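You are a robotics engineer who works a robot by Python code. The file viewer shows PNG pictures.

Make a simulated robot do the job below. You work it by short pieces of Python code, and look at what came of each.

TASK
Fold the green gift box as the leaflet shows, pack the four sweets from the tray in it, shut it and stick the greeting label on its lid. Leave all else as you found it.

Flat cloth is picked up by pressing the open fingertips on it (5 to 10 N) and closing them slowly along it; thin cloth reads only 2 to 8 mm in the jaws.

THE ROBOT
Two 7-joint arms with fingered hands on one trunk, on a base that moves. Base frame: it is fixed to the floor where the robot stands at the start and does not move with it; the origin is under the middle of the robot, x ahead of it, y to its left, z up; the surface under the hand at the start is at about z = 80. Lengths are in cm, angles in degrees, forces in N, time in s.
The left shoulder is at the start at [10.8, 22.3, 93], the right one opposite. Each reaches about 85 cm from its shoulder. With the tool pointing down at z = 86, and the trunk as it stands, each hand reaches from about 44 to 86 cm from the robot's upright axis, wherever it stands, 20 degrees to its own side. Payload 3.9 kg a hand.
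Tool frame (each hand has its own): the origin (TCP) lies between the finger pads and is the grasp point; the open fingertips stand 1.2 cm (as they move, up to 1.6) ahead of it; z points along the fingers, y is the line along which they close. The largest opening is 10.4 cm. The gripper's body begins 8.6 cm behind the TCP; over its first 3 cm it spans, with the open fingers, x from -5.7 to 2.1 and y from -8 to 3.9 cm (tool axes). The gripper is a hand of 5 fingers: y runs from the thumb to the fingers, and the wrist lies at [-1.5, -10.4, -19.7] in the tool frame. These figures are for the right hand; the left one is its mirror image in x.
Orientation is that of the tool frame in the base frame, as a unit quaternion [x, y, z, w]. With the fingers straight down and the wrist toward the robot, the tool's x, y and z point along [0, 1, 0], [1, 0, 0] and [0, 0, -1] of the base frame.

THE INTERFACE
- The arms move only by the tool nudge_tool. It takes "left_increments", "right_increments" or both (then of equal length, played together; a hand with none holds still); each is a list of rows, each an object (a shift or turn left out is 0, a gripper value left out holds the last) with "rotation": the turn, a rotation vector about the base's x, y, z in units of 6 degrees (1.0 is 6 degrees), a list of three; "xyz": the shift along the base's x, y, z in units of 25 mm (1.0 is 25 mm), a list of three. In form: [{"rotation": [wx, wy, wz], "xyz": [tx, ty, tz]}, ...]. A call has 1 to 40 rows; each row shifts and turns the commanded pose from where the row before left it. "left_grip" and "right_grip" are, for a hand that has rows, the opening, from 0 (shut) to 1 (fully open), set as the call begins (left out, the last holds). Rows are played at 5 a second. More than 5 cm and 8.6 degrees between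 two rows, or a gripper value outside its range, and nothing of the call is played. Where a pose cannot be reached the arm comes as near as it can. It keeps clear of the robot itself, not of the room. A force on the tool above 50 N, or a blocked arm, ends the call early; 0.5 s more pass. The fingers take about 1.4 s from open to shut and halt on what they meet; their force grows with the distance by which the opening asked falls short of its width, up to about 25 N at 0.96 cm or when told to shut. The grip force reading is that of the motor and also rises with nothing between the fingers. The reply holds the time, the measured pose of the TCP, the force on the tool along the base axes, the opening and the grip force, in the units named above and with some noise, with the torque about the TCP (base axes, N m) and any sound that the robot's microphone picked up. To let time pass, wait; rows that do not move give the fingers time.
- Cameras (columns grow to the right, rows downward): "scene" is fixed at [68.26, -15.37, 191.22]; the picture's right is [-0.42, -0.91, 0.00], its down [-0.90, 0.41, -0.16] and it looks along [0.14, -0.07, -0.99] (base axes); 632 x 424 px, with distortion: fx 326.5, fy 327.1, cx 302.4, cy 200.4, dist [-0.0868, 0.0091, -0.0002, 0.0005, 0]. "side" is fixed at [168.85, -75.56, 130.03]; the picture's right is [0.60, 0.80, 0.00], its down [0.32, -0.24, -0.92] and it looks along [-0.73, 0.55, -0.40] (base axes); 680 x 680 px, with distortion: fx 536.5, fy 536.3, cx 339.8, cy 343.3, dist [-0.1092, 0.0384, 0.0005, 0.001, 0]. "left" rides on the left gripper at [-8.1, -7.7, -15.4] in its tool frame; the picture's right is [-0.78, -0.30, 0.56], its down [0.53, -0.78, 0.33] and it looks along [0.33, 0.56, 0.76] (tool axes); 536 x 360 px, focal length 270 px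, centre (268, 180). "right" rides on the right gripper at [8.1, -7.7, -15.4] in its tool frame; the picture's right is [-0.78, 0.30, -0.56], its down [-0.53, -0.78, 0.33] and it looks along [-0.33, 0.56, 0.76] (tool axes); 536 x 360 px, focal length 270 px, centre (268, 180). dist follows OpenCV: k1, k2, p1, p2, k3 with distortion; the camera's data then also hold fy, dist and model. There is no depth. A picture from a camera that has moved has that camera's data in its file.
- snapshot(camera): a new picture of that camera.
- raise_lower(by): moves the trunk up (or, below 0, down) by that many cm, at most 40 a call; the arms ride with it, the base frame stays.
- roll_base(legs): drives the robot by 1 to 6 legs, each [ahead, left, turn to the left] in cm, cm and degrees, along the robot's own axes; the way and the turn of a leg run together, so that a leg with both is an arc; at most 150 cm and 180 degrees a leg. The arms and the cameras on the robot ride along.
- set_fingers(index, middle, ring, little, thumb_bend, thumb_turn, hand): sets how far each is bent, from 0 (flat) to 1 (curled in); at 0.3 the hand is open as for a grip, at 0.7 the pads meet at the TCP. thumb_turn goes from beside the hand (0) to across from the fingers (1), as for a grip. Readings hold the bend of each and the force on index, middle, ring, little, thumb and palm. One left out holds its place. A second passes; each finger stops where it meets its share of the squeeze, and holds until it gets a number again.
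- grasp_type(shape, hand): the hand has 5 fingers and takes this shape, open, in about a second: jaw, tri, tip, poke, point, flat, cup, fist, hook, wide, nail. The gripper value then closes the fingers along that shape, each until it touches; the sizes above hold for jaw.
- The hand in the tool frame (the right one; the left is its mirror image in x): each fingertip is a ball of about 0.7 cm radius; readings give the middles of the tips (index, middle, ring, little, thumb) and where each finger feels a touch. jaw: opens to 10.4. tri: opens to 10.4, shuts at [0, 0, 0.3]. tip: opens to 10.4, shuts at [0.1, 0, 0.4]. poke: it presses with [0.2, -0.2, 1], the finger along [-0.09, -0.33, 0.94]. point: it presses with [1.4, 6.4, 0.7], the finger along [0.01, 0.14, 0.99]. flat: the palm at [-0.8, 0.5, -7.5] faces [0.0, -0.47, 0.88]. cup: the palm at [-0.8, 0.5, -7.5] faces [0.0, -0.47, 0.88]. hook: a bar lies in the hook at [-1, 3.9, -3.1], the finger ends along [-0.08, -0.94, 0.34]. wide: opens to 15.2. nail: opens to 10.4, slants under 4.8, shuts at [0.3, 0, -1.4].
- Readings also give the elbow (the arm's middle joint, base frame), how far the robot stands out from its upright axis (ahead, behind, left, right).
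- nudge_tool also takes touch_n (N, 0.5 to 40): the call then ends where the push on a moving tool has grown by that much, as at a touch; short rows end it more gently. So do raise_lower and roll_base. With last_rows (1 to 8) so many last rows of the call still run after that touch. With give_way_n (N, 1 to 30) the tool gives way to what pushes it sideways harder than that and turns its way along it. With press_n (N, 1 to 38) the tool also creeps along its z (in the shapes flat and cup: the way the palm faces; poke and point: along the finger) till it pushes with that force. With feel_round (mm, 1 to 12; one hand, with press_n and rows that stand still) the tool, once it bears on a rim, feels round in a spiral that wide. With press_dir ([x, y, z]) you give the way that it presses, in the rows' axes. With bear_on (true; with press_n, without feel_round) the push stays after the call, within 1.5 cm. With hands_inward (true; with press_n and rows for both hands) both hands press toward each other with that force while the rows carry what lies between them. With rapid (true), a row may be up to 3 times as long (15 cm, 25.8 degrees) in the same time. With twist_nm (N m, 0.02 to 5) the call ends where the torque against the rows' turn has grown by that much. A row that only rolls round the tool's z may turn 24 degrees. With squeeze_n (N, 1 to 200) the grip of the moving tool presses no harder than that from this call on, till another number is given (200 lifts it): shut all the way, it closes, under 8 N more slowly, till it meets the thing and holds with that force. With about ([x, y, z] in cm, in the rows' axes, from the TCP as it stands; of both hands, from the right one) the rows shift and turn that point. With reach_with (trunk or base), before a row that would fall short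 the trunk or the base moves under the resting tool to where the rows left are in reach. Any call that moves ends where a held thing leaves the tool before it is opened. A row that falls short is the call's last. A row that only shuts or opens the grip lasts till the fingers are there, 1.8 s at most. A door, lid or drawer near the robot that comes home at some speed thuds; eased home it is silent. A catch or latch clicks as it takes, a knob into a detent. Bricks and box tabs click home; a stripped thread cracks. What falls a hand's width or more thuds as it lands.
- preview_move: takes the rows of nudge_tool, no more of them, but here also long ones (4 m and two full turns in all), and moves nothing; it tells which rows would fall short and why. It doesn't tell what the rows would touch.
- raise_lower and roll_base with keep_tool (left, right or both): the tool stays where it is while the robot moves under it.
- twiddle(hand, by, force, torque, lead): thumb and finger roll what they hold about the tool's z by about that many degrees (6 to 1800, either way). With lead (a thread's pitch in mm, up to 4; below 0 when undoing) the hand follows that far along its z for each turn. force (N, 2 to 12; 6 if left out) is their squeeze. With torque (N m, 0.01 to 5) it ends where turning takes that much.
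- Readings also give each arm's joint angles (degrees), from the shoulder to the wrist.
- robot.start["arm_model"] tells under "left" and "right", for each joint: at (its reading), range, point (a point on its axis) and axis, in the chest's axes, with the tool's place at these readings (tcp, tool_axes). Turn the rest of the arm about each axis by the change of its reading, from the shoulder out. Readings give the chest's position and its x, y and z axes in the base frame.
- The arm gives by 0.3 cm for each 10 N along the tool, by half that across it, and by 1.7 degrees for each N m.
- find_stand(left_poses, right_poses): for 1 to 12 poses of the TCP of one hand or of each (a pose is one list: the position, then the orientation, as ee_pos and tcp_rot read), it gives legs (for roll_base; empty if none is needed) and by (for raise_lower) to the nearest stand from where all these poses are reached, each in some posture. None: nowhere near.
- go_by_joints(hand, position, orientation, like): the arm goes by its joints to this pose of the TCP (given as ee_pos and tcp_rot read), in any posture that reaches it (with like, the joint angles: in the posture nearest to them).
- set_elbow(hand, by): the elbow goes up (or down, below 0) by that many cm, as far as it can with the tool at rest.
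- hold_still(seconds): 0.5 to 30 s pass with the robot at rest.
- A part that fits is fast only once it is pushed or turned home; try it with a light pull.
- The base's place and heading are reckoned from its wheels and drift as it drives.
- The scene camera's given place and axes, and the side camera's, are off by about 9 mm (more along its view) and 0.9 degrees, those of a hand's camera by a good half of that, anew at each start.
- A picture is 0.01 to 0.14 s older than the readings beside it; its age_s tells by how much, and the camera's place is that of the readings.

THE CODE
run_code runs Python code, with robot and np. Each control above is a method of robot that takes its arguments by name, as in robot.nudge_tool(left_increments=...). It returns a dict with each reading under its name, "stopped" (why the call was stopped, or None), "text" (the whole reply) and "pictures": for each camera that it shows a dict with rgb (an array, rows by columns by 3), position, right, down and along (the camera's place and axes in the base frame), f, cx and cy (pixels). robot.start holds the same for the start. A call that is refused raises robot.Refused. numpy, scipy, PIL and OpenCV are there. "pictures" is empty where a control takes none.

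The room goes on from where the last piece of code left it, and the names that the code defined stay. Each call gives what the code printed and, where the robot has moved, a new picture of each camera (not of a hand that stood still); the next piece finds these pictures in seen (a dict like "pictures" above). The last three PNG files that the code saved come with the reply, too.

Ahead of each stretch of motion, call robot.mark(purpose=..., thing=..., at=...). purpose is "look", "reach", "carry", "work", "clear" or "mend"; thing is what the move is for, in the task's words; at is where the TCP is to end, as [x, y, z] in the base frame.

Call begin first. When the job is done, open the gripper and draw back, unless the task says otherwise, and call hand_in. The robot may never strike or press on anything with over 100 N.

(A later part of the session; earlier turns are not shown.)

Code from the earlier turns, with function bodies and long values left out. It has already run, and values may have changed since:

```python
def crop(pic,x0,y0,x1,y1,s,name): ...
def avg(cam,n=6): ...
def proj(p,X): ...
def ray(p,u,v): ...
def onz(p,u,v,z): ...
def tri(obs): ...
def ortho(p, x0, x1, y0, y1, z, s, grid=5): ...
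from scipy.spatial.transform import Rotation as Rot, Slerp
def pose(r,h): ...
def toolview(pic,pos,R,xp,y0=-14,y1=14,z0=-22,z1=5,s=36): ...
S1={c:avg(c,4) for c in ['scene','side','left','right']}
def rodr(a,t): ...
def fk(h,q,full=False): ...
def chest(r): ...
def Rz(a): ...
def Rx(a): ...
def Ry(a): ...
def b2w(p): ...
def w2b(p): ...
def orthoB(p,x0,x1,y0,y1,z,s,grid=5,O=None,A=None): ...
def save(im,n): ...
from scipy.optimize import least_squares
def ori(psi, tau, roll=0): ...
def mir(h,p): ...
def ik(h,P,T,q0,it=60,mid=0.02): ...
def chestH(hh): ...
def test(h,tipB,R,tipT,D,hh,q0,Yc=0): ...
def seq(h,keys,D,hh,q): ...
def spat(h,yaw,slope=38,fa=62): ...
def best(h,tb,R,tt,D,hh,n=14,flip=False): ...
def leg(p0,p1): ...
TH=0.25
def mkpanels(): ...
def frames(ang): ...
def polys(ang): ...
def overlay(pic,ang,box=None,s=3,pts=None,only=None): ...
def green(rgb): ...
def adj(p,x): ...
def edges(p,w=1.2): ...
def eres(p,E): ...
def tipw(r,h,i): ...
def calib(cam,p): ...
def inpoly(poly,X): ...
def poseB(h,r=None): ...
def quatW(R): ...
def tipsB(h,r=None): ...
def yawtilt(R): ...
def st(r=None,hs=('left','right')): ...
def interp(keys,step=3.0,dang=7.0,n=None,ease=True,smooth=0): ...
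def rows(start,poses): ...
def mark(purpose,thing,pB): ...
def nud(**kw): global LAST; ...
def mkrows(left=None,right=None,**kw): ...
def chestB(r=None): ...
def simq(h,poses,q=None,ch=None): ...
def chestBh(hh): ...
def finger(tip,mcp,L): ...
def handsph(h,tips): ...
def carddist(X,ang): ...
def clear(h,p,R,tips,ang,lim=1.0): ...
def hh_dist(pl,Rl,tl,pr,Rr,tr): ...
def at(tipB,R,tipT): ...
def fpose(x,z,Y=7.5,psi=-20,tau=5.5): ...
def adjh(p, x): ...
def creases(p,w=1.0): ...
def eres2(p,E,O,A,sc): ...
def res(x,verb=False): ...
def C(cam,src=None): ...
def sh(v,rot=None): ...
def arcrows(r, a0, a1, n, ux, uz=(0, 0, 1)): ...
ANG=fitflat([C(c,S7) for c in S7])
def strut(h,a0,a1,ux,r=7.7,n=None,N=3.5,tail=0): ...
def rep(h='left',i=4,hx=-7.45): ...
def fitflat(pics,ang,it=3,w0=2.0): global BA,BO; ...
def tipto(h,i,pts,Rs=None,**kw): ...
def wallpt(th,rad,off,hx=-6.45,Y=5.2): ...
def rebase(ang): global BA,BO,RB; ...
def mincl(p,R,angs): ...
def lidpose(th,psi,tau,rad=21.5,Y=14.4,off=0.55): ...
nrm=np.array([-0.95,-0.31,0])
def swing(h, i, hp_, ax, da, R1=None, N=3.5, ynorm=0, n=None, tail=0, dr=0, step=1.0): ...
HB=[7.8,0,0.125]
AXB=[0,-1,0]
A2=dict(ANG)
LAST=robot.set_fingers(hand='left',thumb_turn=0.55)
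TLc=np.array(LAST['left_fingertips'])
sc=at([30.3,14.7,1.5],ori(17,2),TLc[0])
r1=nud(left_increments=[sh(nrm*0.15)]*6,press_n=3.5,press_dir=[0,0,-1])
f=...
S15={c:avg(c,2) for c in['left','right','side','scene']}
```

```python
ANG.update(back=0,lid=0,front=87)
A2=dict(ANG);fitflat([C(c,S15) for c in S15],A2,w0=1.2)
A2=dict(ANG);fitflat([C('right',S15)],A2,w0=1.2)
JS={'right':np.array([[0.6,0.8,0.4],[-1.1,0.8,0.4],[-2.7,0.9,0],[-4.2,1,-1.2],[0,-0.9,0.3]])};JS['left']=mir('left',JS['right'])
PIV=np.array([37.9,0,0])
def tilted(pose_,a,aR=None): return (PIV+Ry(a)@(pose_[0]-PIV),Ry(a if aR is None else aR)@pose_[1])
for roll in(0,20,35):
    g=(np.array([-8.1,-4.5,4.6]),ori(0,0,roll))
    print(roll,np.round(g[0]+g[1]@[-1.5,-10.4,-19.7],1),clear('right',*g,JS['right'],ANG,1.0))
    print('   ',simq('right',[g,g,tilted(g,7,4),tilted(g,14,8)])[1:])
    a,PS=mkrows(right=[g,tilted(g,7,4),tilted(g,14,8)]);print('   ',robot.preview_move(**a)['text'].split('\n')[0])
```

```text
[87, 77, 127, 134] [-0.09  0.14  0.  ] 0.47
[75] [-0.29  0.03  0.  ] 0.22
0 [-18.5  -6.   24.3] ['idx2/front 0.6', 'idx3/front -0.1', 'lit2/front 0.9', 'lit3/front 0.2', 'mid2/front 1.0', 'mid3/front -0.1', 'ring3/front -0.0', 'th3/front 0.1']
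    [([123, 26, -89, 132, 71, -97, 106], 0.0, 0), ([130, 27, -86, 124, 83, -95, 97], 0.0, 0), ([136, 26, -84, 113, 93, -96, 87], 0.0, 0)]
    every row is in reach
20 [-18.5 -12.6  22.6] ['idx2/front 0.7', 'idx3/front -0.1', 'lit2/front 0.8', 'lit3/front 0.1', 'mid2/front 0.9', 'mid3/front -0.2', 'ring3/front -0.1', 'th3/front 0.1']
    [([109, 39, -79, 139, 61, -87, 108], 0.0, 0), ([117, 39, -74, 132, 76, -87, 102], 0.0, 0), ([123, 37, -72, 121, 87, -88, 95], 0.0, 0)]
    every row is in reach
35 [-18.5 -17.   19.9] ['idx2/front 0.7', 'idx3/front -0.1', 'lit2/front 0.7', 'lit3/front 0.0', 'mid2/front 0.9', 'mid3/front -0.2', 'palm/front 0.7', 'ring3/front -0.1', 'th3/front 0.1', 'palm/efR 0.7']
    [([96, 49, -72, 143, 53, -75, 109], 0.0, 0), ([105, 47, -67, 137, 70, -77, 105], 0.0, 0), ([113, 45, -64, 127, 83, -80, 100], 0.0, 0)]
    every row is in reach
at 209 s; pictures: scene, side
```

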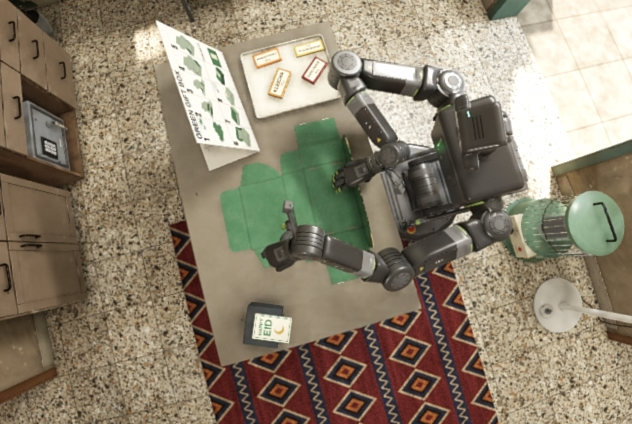

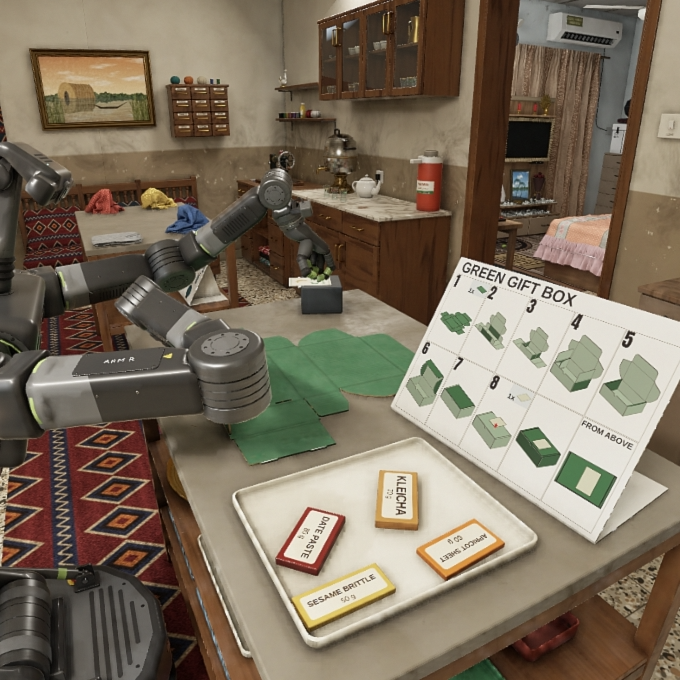

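```python
mark('mend','back wall and lid of the green gift box',[27.5,14,0])
LAST=robot.grasp_type(shape='hook',hand='left')
HK=np.array(LAST['left_fingertips']);print(HK,LAST['left_bend'])
_fr=frames
def frames(ang):
    F=_fr(ang)
    if ang.get('tilt'):
        T=Ry(ang['tilt']);pv=np.array(ang.get('piv',PIV));F={n:(T@R,pv+T@(t-pv)) for n,(R,t) in F.items()}
    return F
for psi,tau in[(15,0),(15,-6)]:
    w=at([31.0,13.6,0.95],ori(psi,tau),HK[0]);i_=(w[0]+[-2.3,0,0],w[1])
    print(np.round(w[0]+HK@w[1].T,1).tolist(),clear('left',*w,HK,dict(ANG,tilt=14),1.0),clear('left',*i_,HK,dict(ANG,tilt=14),1.0),simq('left',[w,w])[1])
```

```text
[[-0.8   3.47 -1.49]
 [ 1.01  3.88 -0.85]
 [ 2.89  3.54 -1.45]
 [ 4.68  2.35 -2.86]
 [-4.86  4.95 -4.19]] [0.56, 0.49, 0.54, 0.65, 0.77, 0.16]
[[31.0, 13.6, 1.0], [30.9, 15.5, 0.3], [30.1, 17.2, 0.9], [28.5, 18.6, 2.3], [33.5, 10.1, 3.6]] ['th1/lid 0.1', 'th2/lid 0.6', 'th3/lid 0.7', 'lit3/dustL 0.1', 'th1/dustL -0.5', 'th2/dustL 0.2', 'th3/dustL 0.7', 'idx2/table 0.8', 'idx3/table 0.2', 'mid2/table 0.4', 'mid3/table -0.4', 'ring2/table 0.8', 'ring3/table 0.2'] ['th1/lid -0.2', 'th2/lid 0.0', 'th3/lid 0.2', 'th3/tuck 1.0', 'idx2/dustL 0.0', 'idx3/dustL 0.0', 'lit2/dustL 0.2', 'lit3/dustL 0.1', 'mid2/dustL 0.4', 'mid3/dustL 0.7', 'ring2/dustL 0.3', 'ring3/dustL 0.4', 'th1/dustL -1.0', 'th2/dustL -0.3', 'th3/dustL 0.1', 'idx2/table 0.8', 'idx3/table 0.2', 'mid2/table 0.4', 'mid3/table -0.4', 'ring2/table 0.8', 'ring3/table 0.2'] ([95, 7, -52, 45, 31, -78, 41], 0.0, 0)
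[[31.0, 13.6, 1.0], [30.9, 15.4, 0.3], [30.1, 17.2, 0.9], [28.6, 18.6, 2.4], [33.7, 10.1, 3.5]] ['th1/lid 0.8', 'lit3/dustL 0.1', 'th1/dustL 0.4', 'idx2/table 0.6', 'idx3/table 0.2', 'mid2/table 0.2', 'mid3/table -0.4', 'ring2/table 0.7', 'ring3/table 0.2'] ['th1/lid 0.4', 'th2/lid 0.6', 'th3/lid 0.7', 'th3/tuck 0.8', 'idx2/dustL 0.2', 'idx3/dustL 0.1', 'lit2/dustL 0.3', 'lit3/dustL 0.1', 'mid2/dustL 0.6', 'mid3/dustL 0.9', 'ring2/dustL 0.4', 'ring3/dustL 0.5', 'th1/dustL -0.2', 'th2/dustL 0.5', 'th3/dustL 0.6', 'idx2/table 0.6', 'idx3/table 0.2', 'mid2/table 0.2', 'mid3/table -0.4', 'ring2/table 0.7', 'ring3/table 0.2'] ([100, 3, -51, 32, 35, -78, 36], 0.0, 0)
at 212 s; pictures: scene, left, side
```

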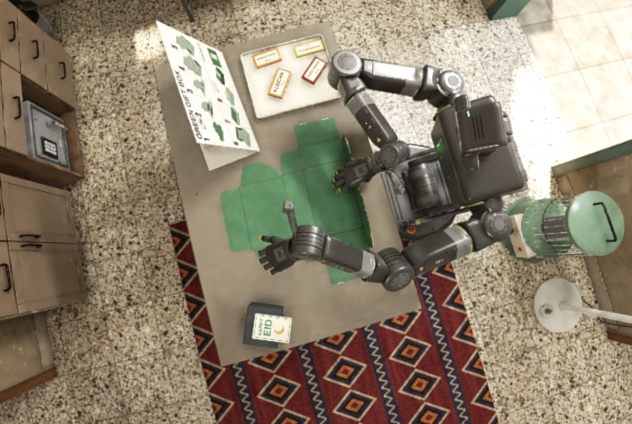

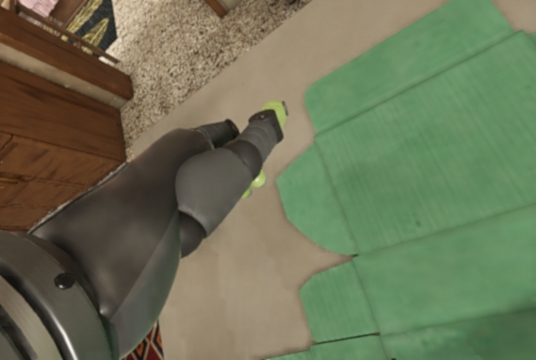

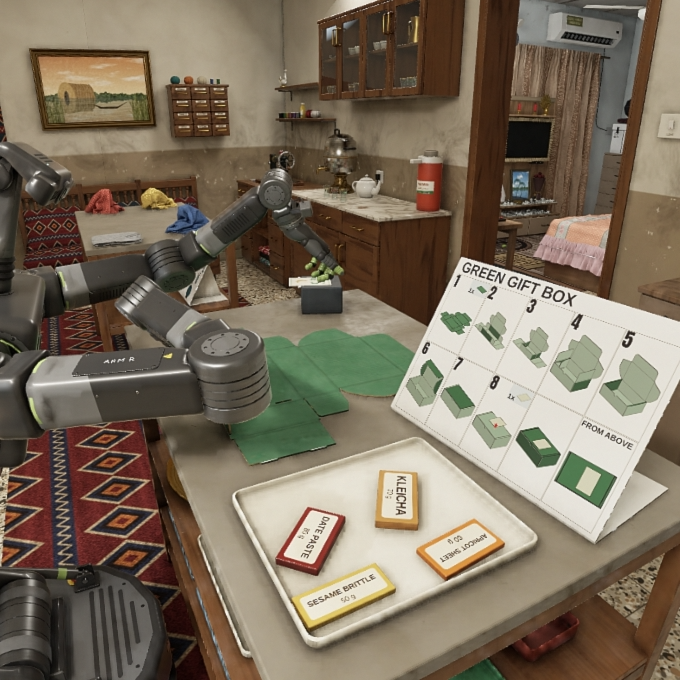

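```python
LAST=robot.set_fingers(hand='left',thumb_turn=0.3,thumb_bend=0.3)
HK=np.array(LAST['left_fingertips']);print(HK)
w=at([31.2,14.0,1.55],ori(15,-3),HK[0])
print(np.round(w[0]+HK@w[1].T,1).tolist())
g=(np.array([-8.15,-3.2,4.8]),ori(0,0))
a,PS=mkrows(left=[(w[0]+[-1,0,4],w[1]),w],right=[(poseB('right')[0]+[0,0,2],ori(5,0)),g],step=2.2,smooth=1)
nud(**a);st()
mark('mend','front wall of the green gift box',g[0])
nud(right_increments=[{}],right_grip=0,squeeze_n=7);st();print(LAST['right_fingertips'],LAST['left_fingertips'])
```

```text
[[-0.75  3.27 -1.56]
 [ 1.05  3.69 -1.02]
 [ 2.93  3.15 -1.58]
 [ 4.64  2.15 -3.05]
 [-8.92 -2.52 -3.43]]
[[31.2, 14.0, 1.6], [31.1, 15.8, 1.0], [30.1, 17.5, 1.6], [28.8, 18.9, 3.1], [27.8, 4.6, 3.7]]
t 219.0 stopped: None
  left tcp [28.01 14.14  0.13] ori [15.0, -3.1, 0.0] F [-0.5  0.7 -0.4] w 10.33 ff [0.0, 0.0, 0.0, 0.0, 0.0, 0.0] idx [31.44 14.28  1.51] th [26.11  4.03  4.45] q [98, 6, -52, 39, 34, -78, 38]
  right tcp [-8.14 -3.39  3.96] ori [-0.1, -2.6, 0.2] F [ 0.   1.1 -0.4] w 9.41 ff [0.1, 0.1, 0.0, 0.1, 0.0, 0.0] idx [-2.3  -2.82  3.53] th [-14.1   -3.43   4.15] q [120, 23, -87, 130, 71, -99, 106]
  * ["left joints allow a turn about the tool's z of: [40.0, -20.0]", "right joints allow a turn about the tool's z of: [120.0, -260.0]"]
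t 223.3 stopped: None
  left tcp [28.01 14.16  0.09] ori [15.0, -3.1, 0.0] F [ 0.1 -0.2  0. ] w 10.33 ff [0.0, 0.0, 0.0, 0.0, 0.0, 0.0] idx [31.44 14.3   1.47] th [26.1   4.05  4.41] q [98, 6, -52, 39, 34, -78, 38]
  right tcp [-8.14 -3.4   3.93] ori [-0.1, -2.6, 0.2] F [-0.  -1.6  0.3] w 0.03 ff [3.8, 0.6, 2.6, 0.0, 6.8, 0.0] idx [-7.95 -2.82  3.54] th [-9.31 -3.48  3.65] q [120, 23, -87, 130, 71, -99, 106]
  * ['left_mean force: [0.08, 0.08, -0.09]', 'right_mean force: [0.08, 0.16, 0.11]', 'right_touch: [[0.64, -0.31, 0.51], [-1.04, -0.17, 0.54], [-2.78, -0.32, 0.25], -, [-0.06, -0.53, 0.14]]', "right joints allow a turn about the tool's z of: [120.0, -260.0]"]
[[0.58, 0.21, 0.38], [-1.06, 0.46, 0.38], [-2.78, 0.1, 0.05], [-4.27, 0.18, -1.22], [-0.08, -1.16, 0.33]] [[-0.75, 3.27, -1.56], [1.05, 3.69, -1.02], [2.93, 3.15, -1.58], [4.64, 2.15, -3.05], [-9.27, -4.68, -4.08]]
at 223 s; pictures: scene, right, left, side
```

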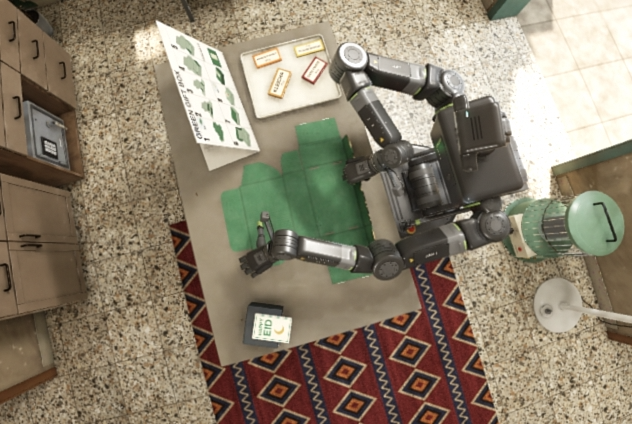

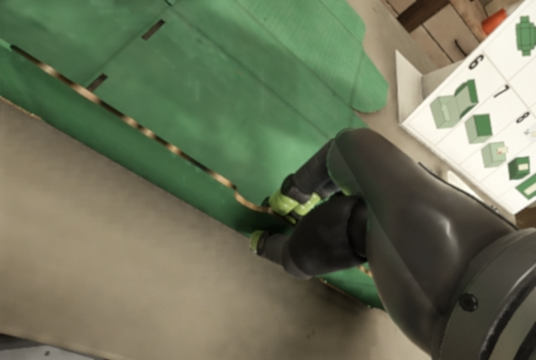

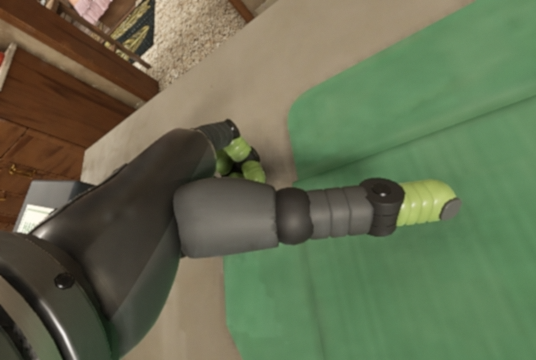

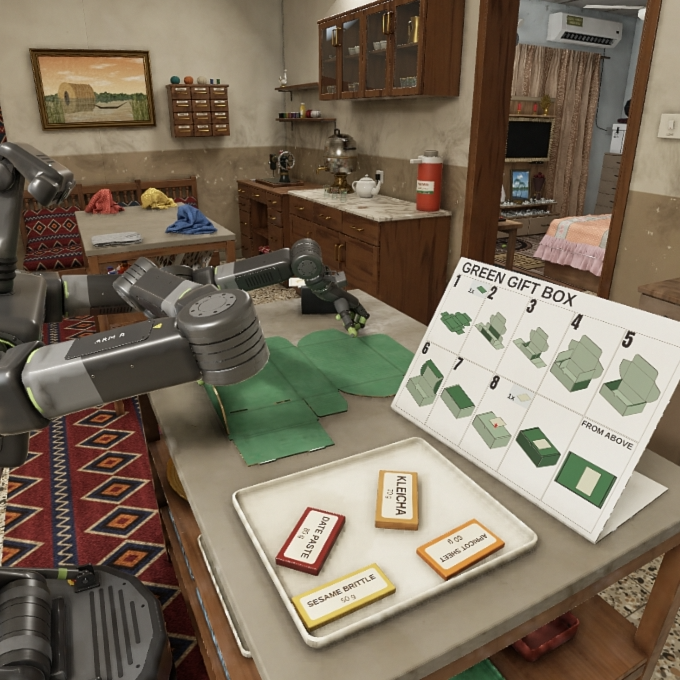

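```python
LAST=robot.set_fingers(hand='left',thumb_turn=0.13)
g0=poseB('right')
ks=[tilted(g0,a,a*0.55) for a in(5,10,15,19)]
mark('mend','green gift box blank (tilt it by the front wall)',ks[-1][0])
a,PS=mkrows(right=ks,step=1.6);nud(**a);st()
S16={c:avg(c,2) for c in['left','side']}
save(overlay(C('side',S16),dict(ANG,tilt=19),(170,240,430,460),5),'a.png')
crop(S16['left'],130,60,400,260,4,'b.png')
```

```text
t 226.9 stopped: None
  left tcp [27.62 14.05 -0.05] ori [15.0, -3.2, 0.2] F [-0.8 -0.2  0.6] w 11.25 ff [0.0, 0.0, 0.0, 0.0, 0.0, 0.0] idx [31.05 14.19  1.32] th [27.12  3.15  6.41] q [98, 6, -53, 39, 35, -78, 38]
  right tcp [-4.44 -3.44 18.59] ori [-0.2, -13.2, 0.2] F [ 0.   0.  -2.3] w 0.03 ff [4.2, 1.2, 1.6, 0.0, 7.2, 0.1] idx [-4.24 -2.76 18.12] th [-5.57 -3.35 18.58] q [136, 23, -81, 103, 97, -100, 82]
  * ['right_touch: [[0.55, -0.18, 0.43], [-1.1, -0.29, 0.41], [-2.77, -0.33, 0.02], -, [0.06, -0.69, 0.27]]', "right joints allow a turn about the tool's z of: [90.0, -150.0]"]
at 227 s; pictures: scene, right, left, side, a.png, b.png
```

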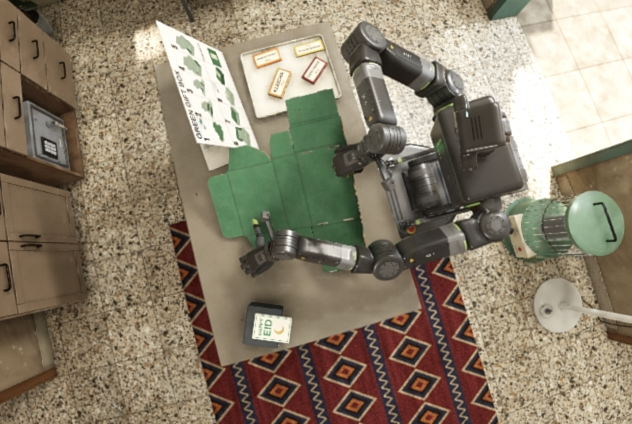

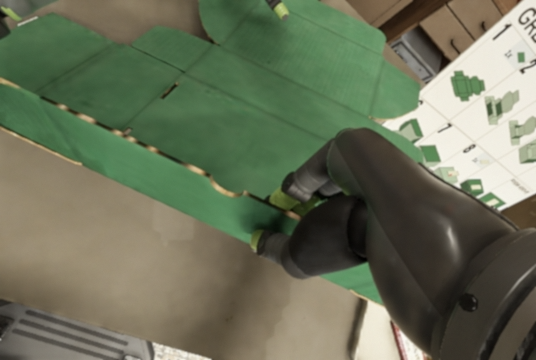

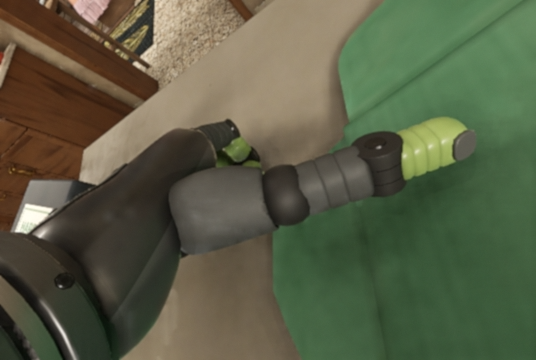

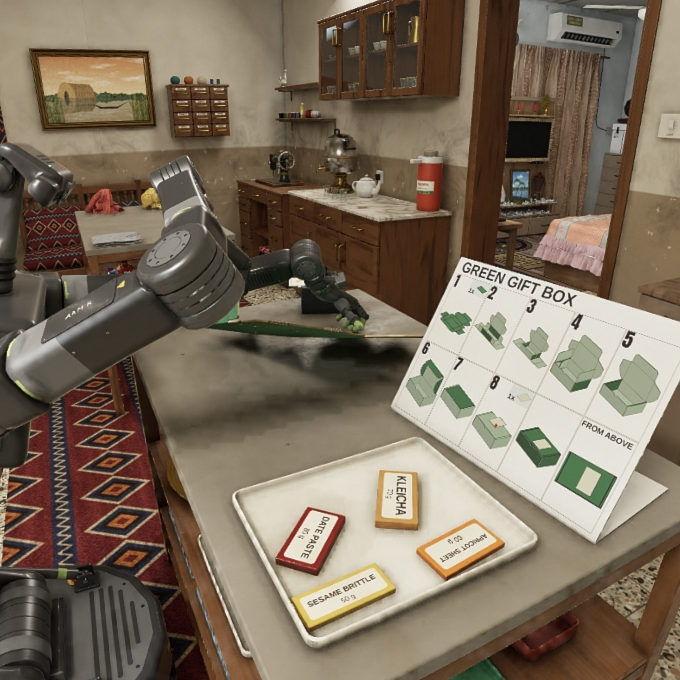

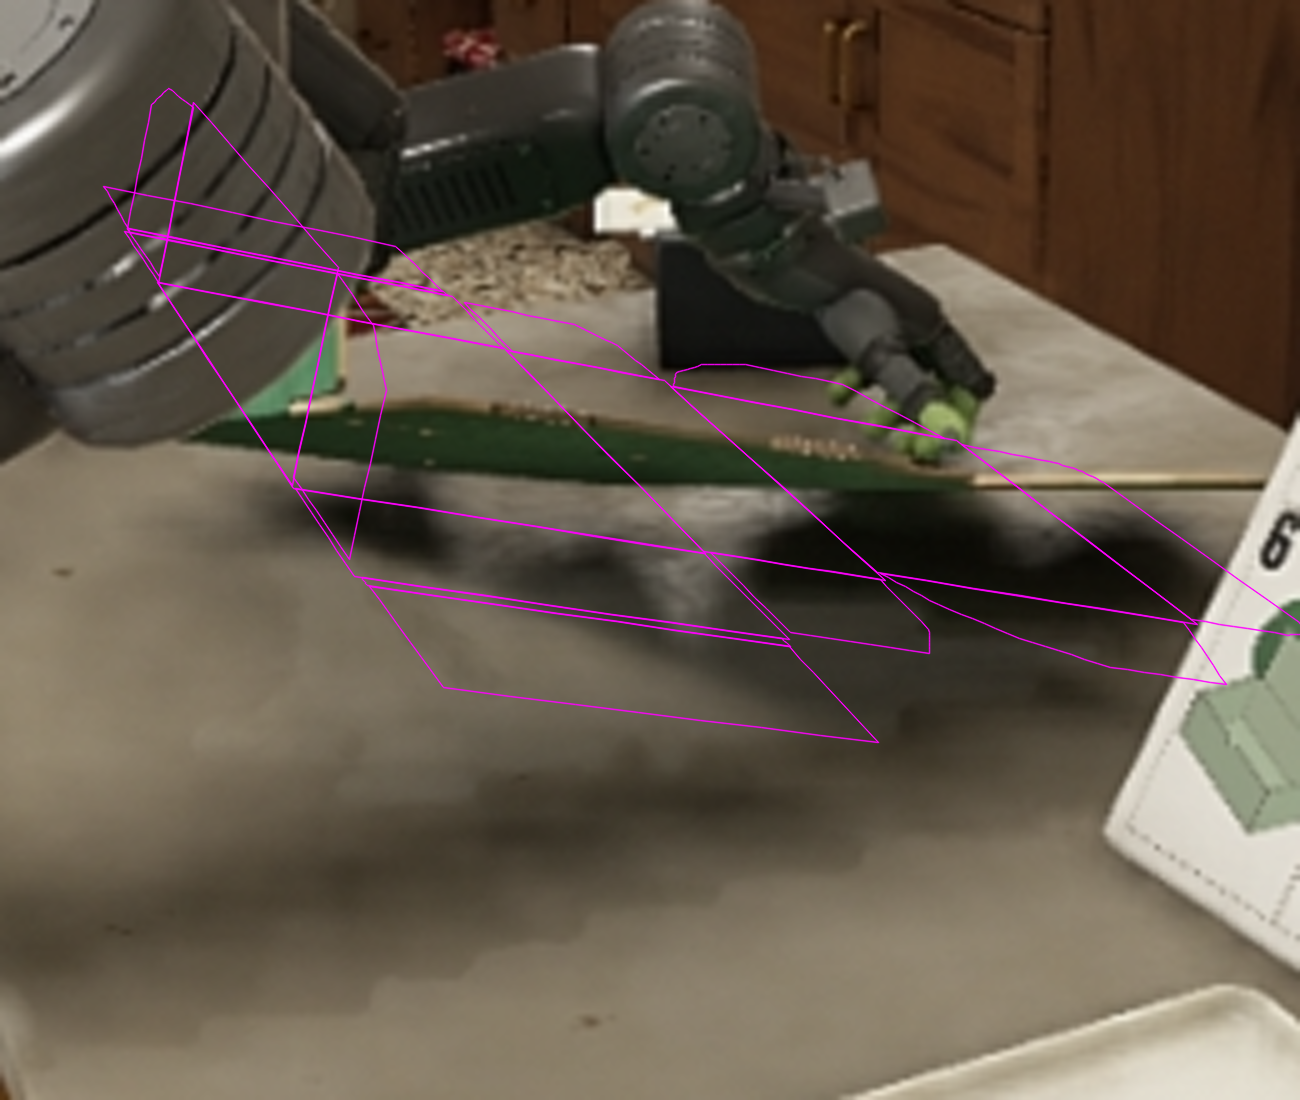

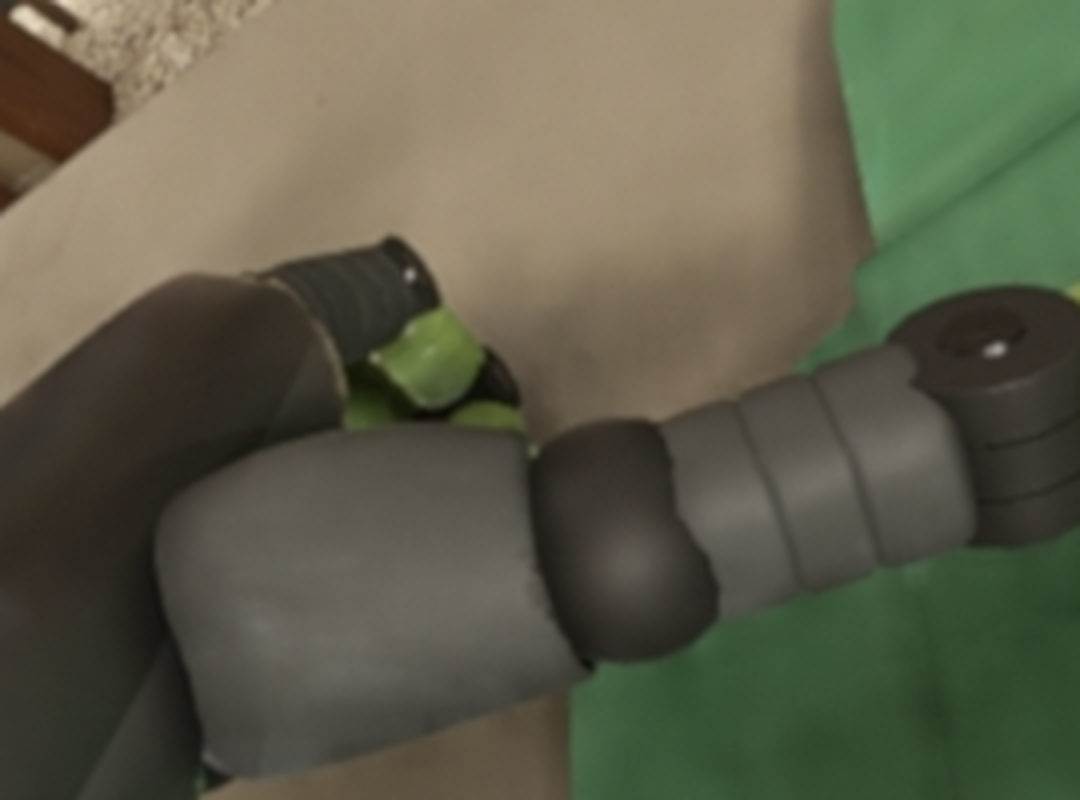

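```python
S16={c:avg(c,3) for c in['left','side','scene','right']}
crop(S16['scene'],180,70,400,290,5,'a.png')
d=np.abs(S16['side']['rgb'].astype(int)-S1['side']['rgb'].astype(int)).max(-1)
save(np.clip(d*3,0,255).astype(np.uint8)[230:660,200:680].repeat(2,0).repeat(2,1),'b.png')
crop(S16['right'],0,0,536,360,2.5,'c.png')
```

```text
at 227 s; pictures: a.png, b.png, c.png
```

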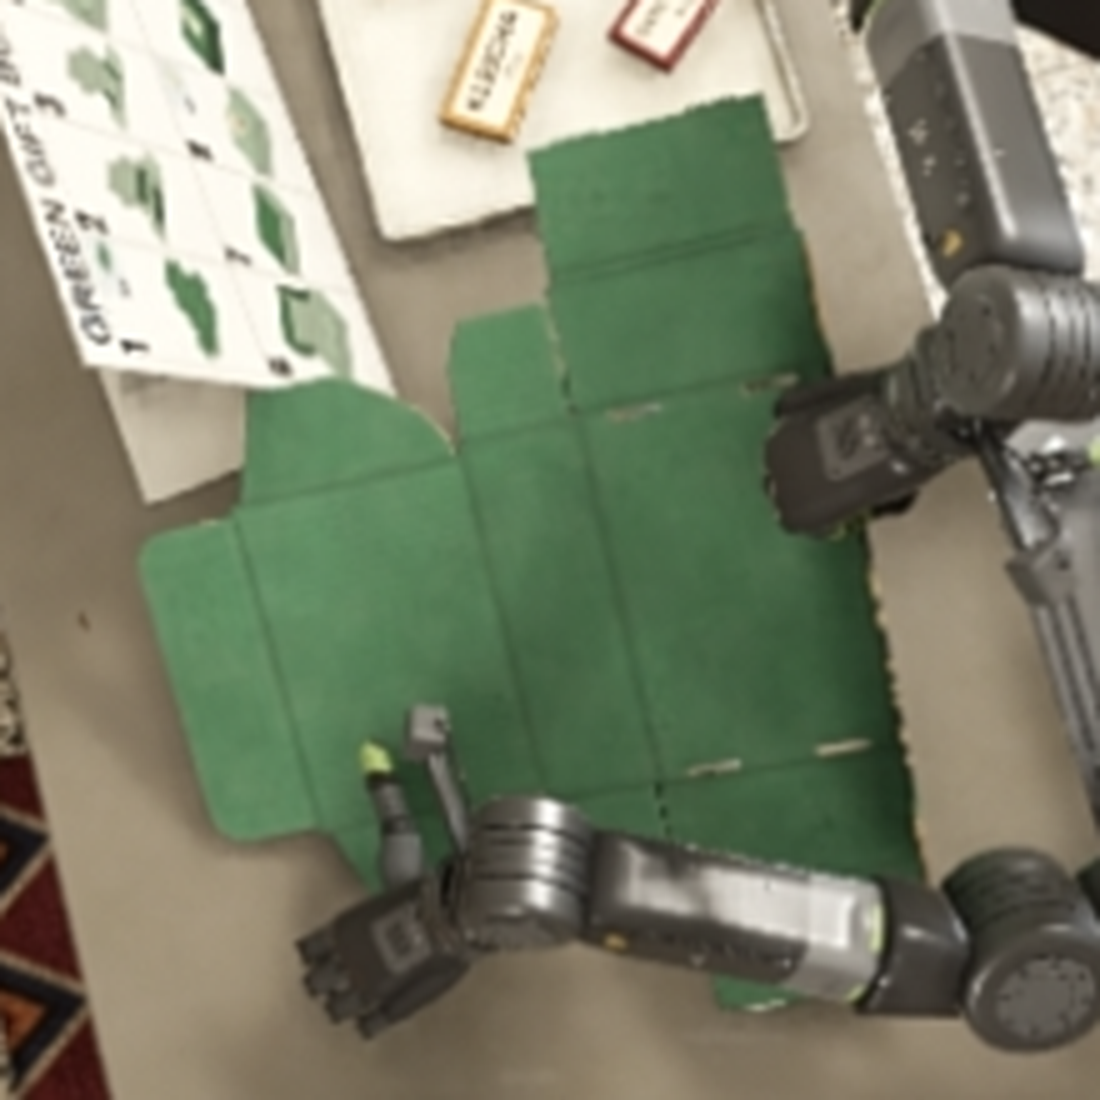

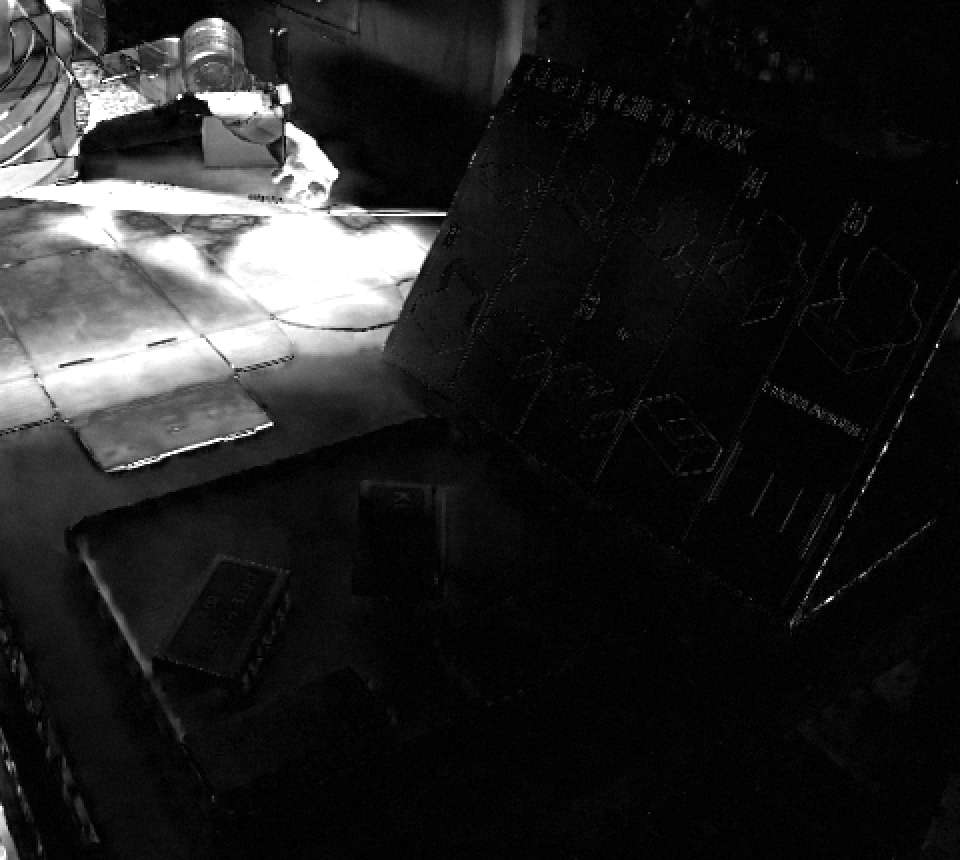

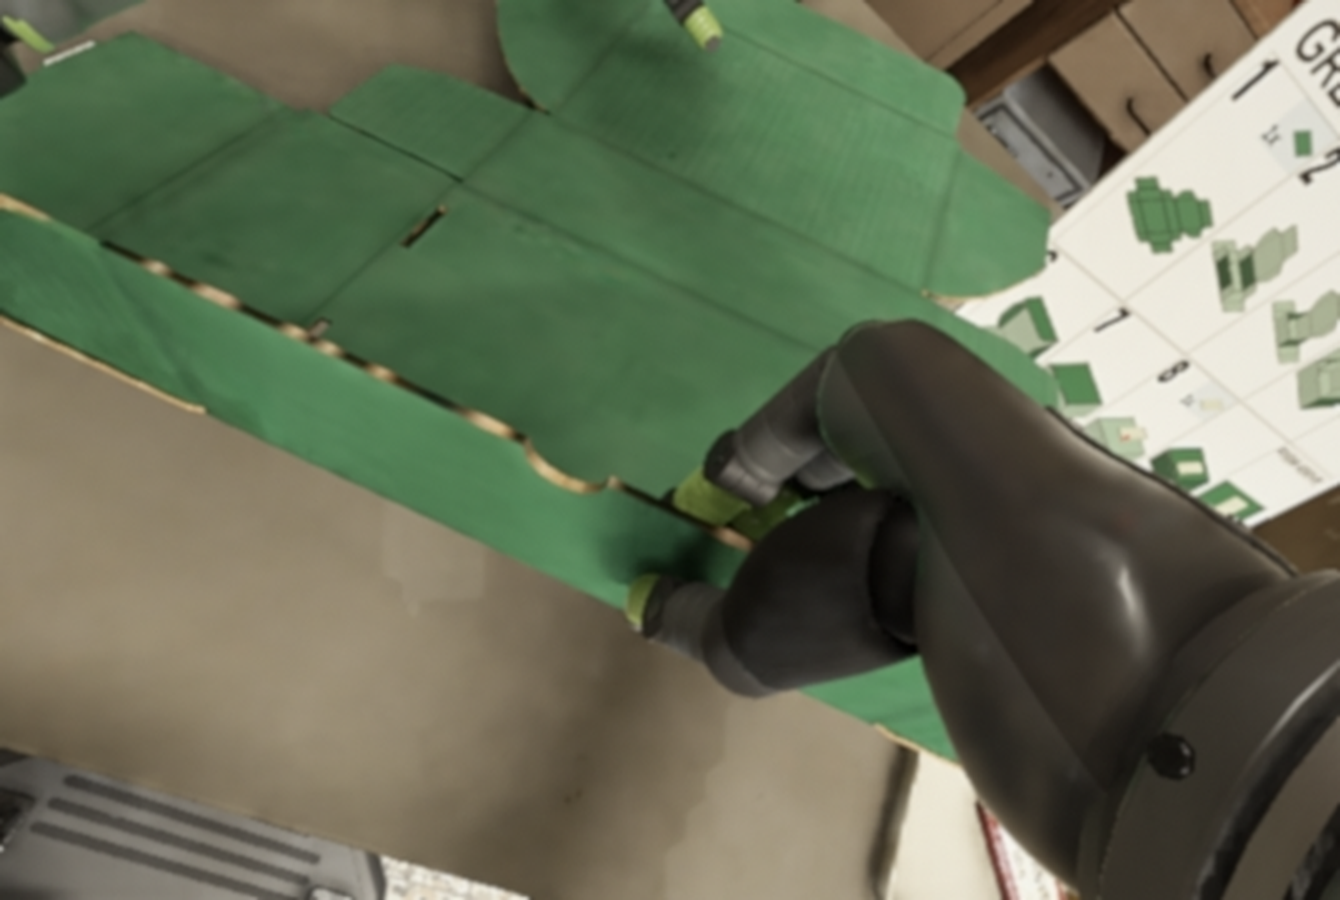

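```python
def frames(ang):
    F=_fr(ang)
    if 'pose' in ang:
        x=ang['pose'];T=Rot.from_rotvec(np.radians(x[3:6])).as_matrix();F={n:(T@R,T@t+x[:3]) for n,(R,t) in F.items()}
    elif ang.get('tilt'):
        T=Ry(ang['tilt']);pv=np.array(ang.get('piv',PIV));F={n:(T@R,pv+T@(t-pv)) for n,(R,t) in F.items()}
    return F
def cp(x0,y0,s): return lambda u,v:(x0+u/s-.5,y0+v/s-.5)
f1=cp(180,70,5);f2=cp(0,0,2.5);f3=cp(130,60,4)
ob=[('scene','inR',(7.25,-28),f1(529,157)),('scene','inR',(-7.25,-28),f1(763,96)),('scene','ebR',(13.7,-19.15),f1(457,322)),('scene','ebR',(8.1,-19.15),f1(543,305)),('scene','dustR',(27.75,-17.85),f1(247,392)),('scene','lid',(15.55,-11.2),f1(458,455)),('scene','lid',(30.8,-10.8),f1(235,517)),('scene','lid',(30.8,10.8),f1(318,830)),('scene','base',(7.8,-12),f1(573,415)),('scene','base',(7.8,12),f1(660,783)),('scene','tuck',(37.3,-10),f1(143,548)),('scene','tuck',(37.3,10),f1(222,832)),
('right','inL',(7.25,28),f2(133,33)),('right','sideL',(7.75,19.85),f2(325,112)),('right','base',(7.8,12),f2(461,180)),('right','lid',(15.55,11.4),f2(540,110)),('right','lid',(15.55,-11.4),f2(925,293)),('right','dustR',(27.75,-17.85),f2(1049,210)),('right','lid',(30.8,-10.8),f2(957,137)),('left','lid',(30.8,11.05),f3(857,268))]
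def fitpts(ob,src,base,names,x0=None,pose6=False,prior=10.):
    cams={c:C(c,src) for c in set(o[0] for o in ob)}
    def mk(x):
        a=dict(base)
        if pose6: a['pose']=x[len(names):]
        for n,v in zip(names,x): a[n]=float(v)
        return a
    xs=np.array([base.get(n,0) for n in names]+(list(x0) if pose6 else []),float)
    def f(x):
        F=frames(mk(x));return np.r_[np.ravel([proj(cams[c],b2w(F[n][0]@[p[0],p[1],TH/2]+F[n][1]))-uv for c,n,p,uv in ob]),(x-xs)[:len(names)]/prior]
    s=least_squares(f,xs,loss='soft_l1');print('rms',np.round(np.sqrt(np.mean(s.fun**2)),2),dict(zip(names,np.round(s.x,1))),np.round(s.x[len(names):],1));return mk(s.x)
AT=fitpts(ob,S16,ANG,['back','lid','sideL','sideR'],[0,0,12,0,19,0],True)
for n,P_ in polys(AT).items():
    if n in('dustL','dustR','tuck','inL','ebL','base'): print(n,np.round(P_,1).tolist())
save(overlay(C('left',S16),AT,s=2),'a.png')
print('leaflet',w2b(onz(C('side',S1),391,408,80.1)),w2b(tri([(C('side',S1),461.5,257),(C('scene',S1),197,143)])[0]))
```

```text
rms 1.39 {'back': np.float64(6.4), 'lid': np.float64(3.0), 'sideL': np.float64(0.3), 'sideR': np.float64(-1.9)} [  2.2  -2.   11.9 -20.5  17.9  -2.1]
base [[-4.9, -12.5, 18.6], [9.9, -13.9, 14.0], [9.4, 8.7, 5.5], [-5.4, 10.1, 10.1]]
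tuck [[32.5, -13.4, 9.7], [37.6, -13.6, 9.0], [39.0, -13.1, 8.6], [39.5, -11.9, 8.0], [39.2, 4.3, 2.0], [38.6, 5.6, 1.6], [37.2, 6.1, 1.6], [32.1, 6.3, 2.3]]
dustL [[31.4, 6.8, 2.2], [29.0, 13.3, 0.2], [23.6, 13.4, 1.0], [20.6, 11.9, 2.1], [18.3, 9.7, 3.2], [17.2, 7.3, 4.3]]
ebL [[9.7, 8.4, 5.5], [16.8, 8.0, 4.1], [16.4, 12.5, 2.5], [15.1, 15.0, 1.9], [9.6, 15.3, 3.0]]
inL [[-5.2, 18.0, 7.1], [9.0, 16.6, 2.7], [8.6, 23.7, 0.2], [-5.2, 25.0, 4.4]]
dustR [[31.9, -13.9, 10.0], [29.7, -20.2, 12.7], [24.3, -20.0, 13.5], [21.2, -18.2, 13.3], [18.9, -15.9, 12.8], [17.6, -13.4, 12.1]]
leaflet [ 21.28154142 -21.50418921   0.1       ] [ 35.85703337 -18.92777841  26.13522231]
at 227 s; pictures: a.png
```

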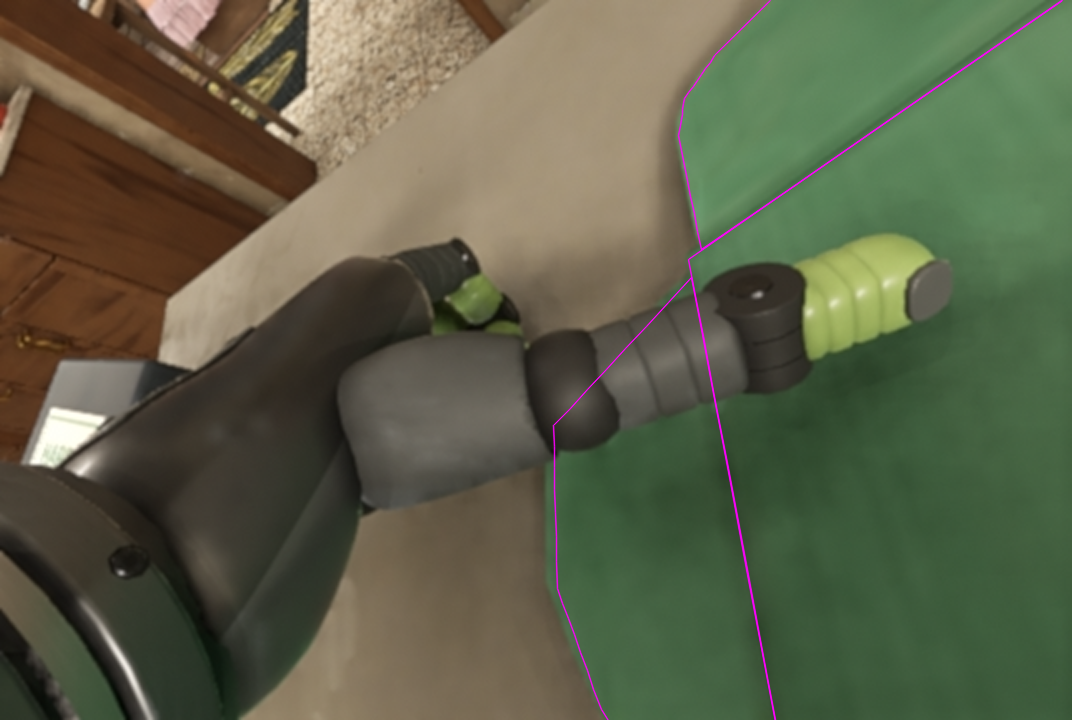

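```python
nud(right_increments=[{}],right_grip=0,squeeze_n=22)
p,R=poseB('right');pin=p+R@[-0.6,-0.45,0.3]
ks=[at(pin+np.array([-1.3,0,0])*f,rodr(R[:,1],23*f)@R,[-0.6,-0.45,0.3]) for f in(.33,.66,1)]
print(simq('right',ks))
mark('mend','green gift box blank (level it)',ks[-1][0])
a,PS=mkrows(right=ks,step=1,dang=2.5);nud(**a);st()
S17={c:avg(c,2) for c in['left','side','scene','right']}
AT2=dict(ANG,tilt=19,piv=PIV)
crop(S17['scene'],180,70,400,290,5,'a.png')
crop(S17['side'],170,240,430,460,5,'b.png')
crop(S17['right'],0,0,536,360,2.5,'c.png')
```

```text
[([135, 27, -80, 106, 98, -95, 85], 0.0, 0), ([134, 32, -78, 110, 98, -90, 89], 0.0, 0), ([131, 37, -76, 114, 98, -85, 94], 0.0, 0)]
t 230.3 stopped: None
  left tcp [28.01 14.08  0.23] ori [15.1, -3.1, -0.1] F [0.3 0.7 0.2] w 11.25 ff [0.1, 0.0, 0.0, 0.1, 0.0, 0.0] idx [31.44 14.23  1.61] th [27.52  3.19  6.72] q [98, 6, -53, 38, 35, -77, 38]
  right tcp [-5.79 -3.62 18.69] ori [-5.0, -15.4, 21.0] F [-0.8 -1.  -4.7] w 0.03 ff [13.5, 2.7, 3.6, 0.0, 20.6, 10.8] idx [-5.68 -2.76 18.56] th [-6.79 -3.55 18.72] q [129, 36, -75, 115, 96, -87, 94]
  * ['right_touch: [[0.76, -0.2, 0.36], [-1.04, -0.3, 0.21], [-2.71, -0.41, -0.07], -, [-0.06, -0.53, 0.31]]', "right joints allow a turn about the tool's z of: [120.0, -200.0]", 'the left forearm leant on something, up to 4 N']
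at 230 s; pictures: scene, right, side, a.png, b.png, c.png
```

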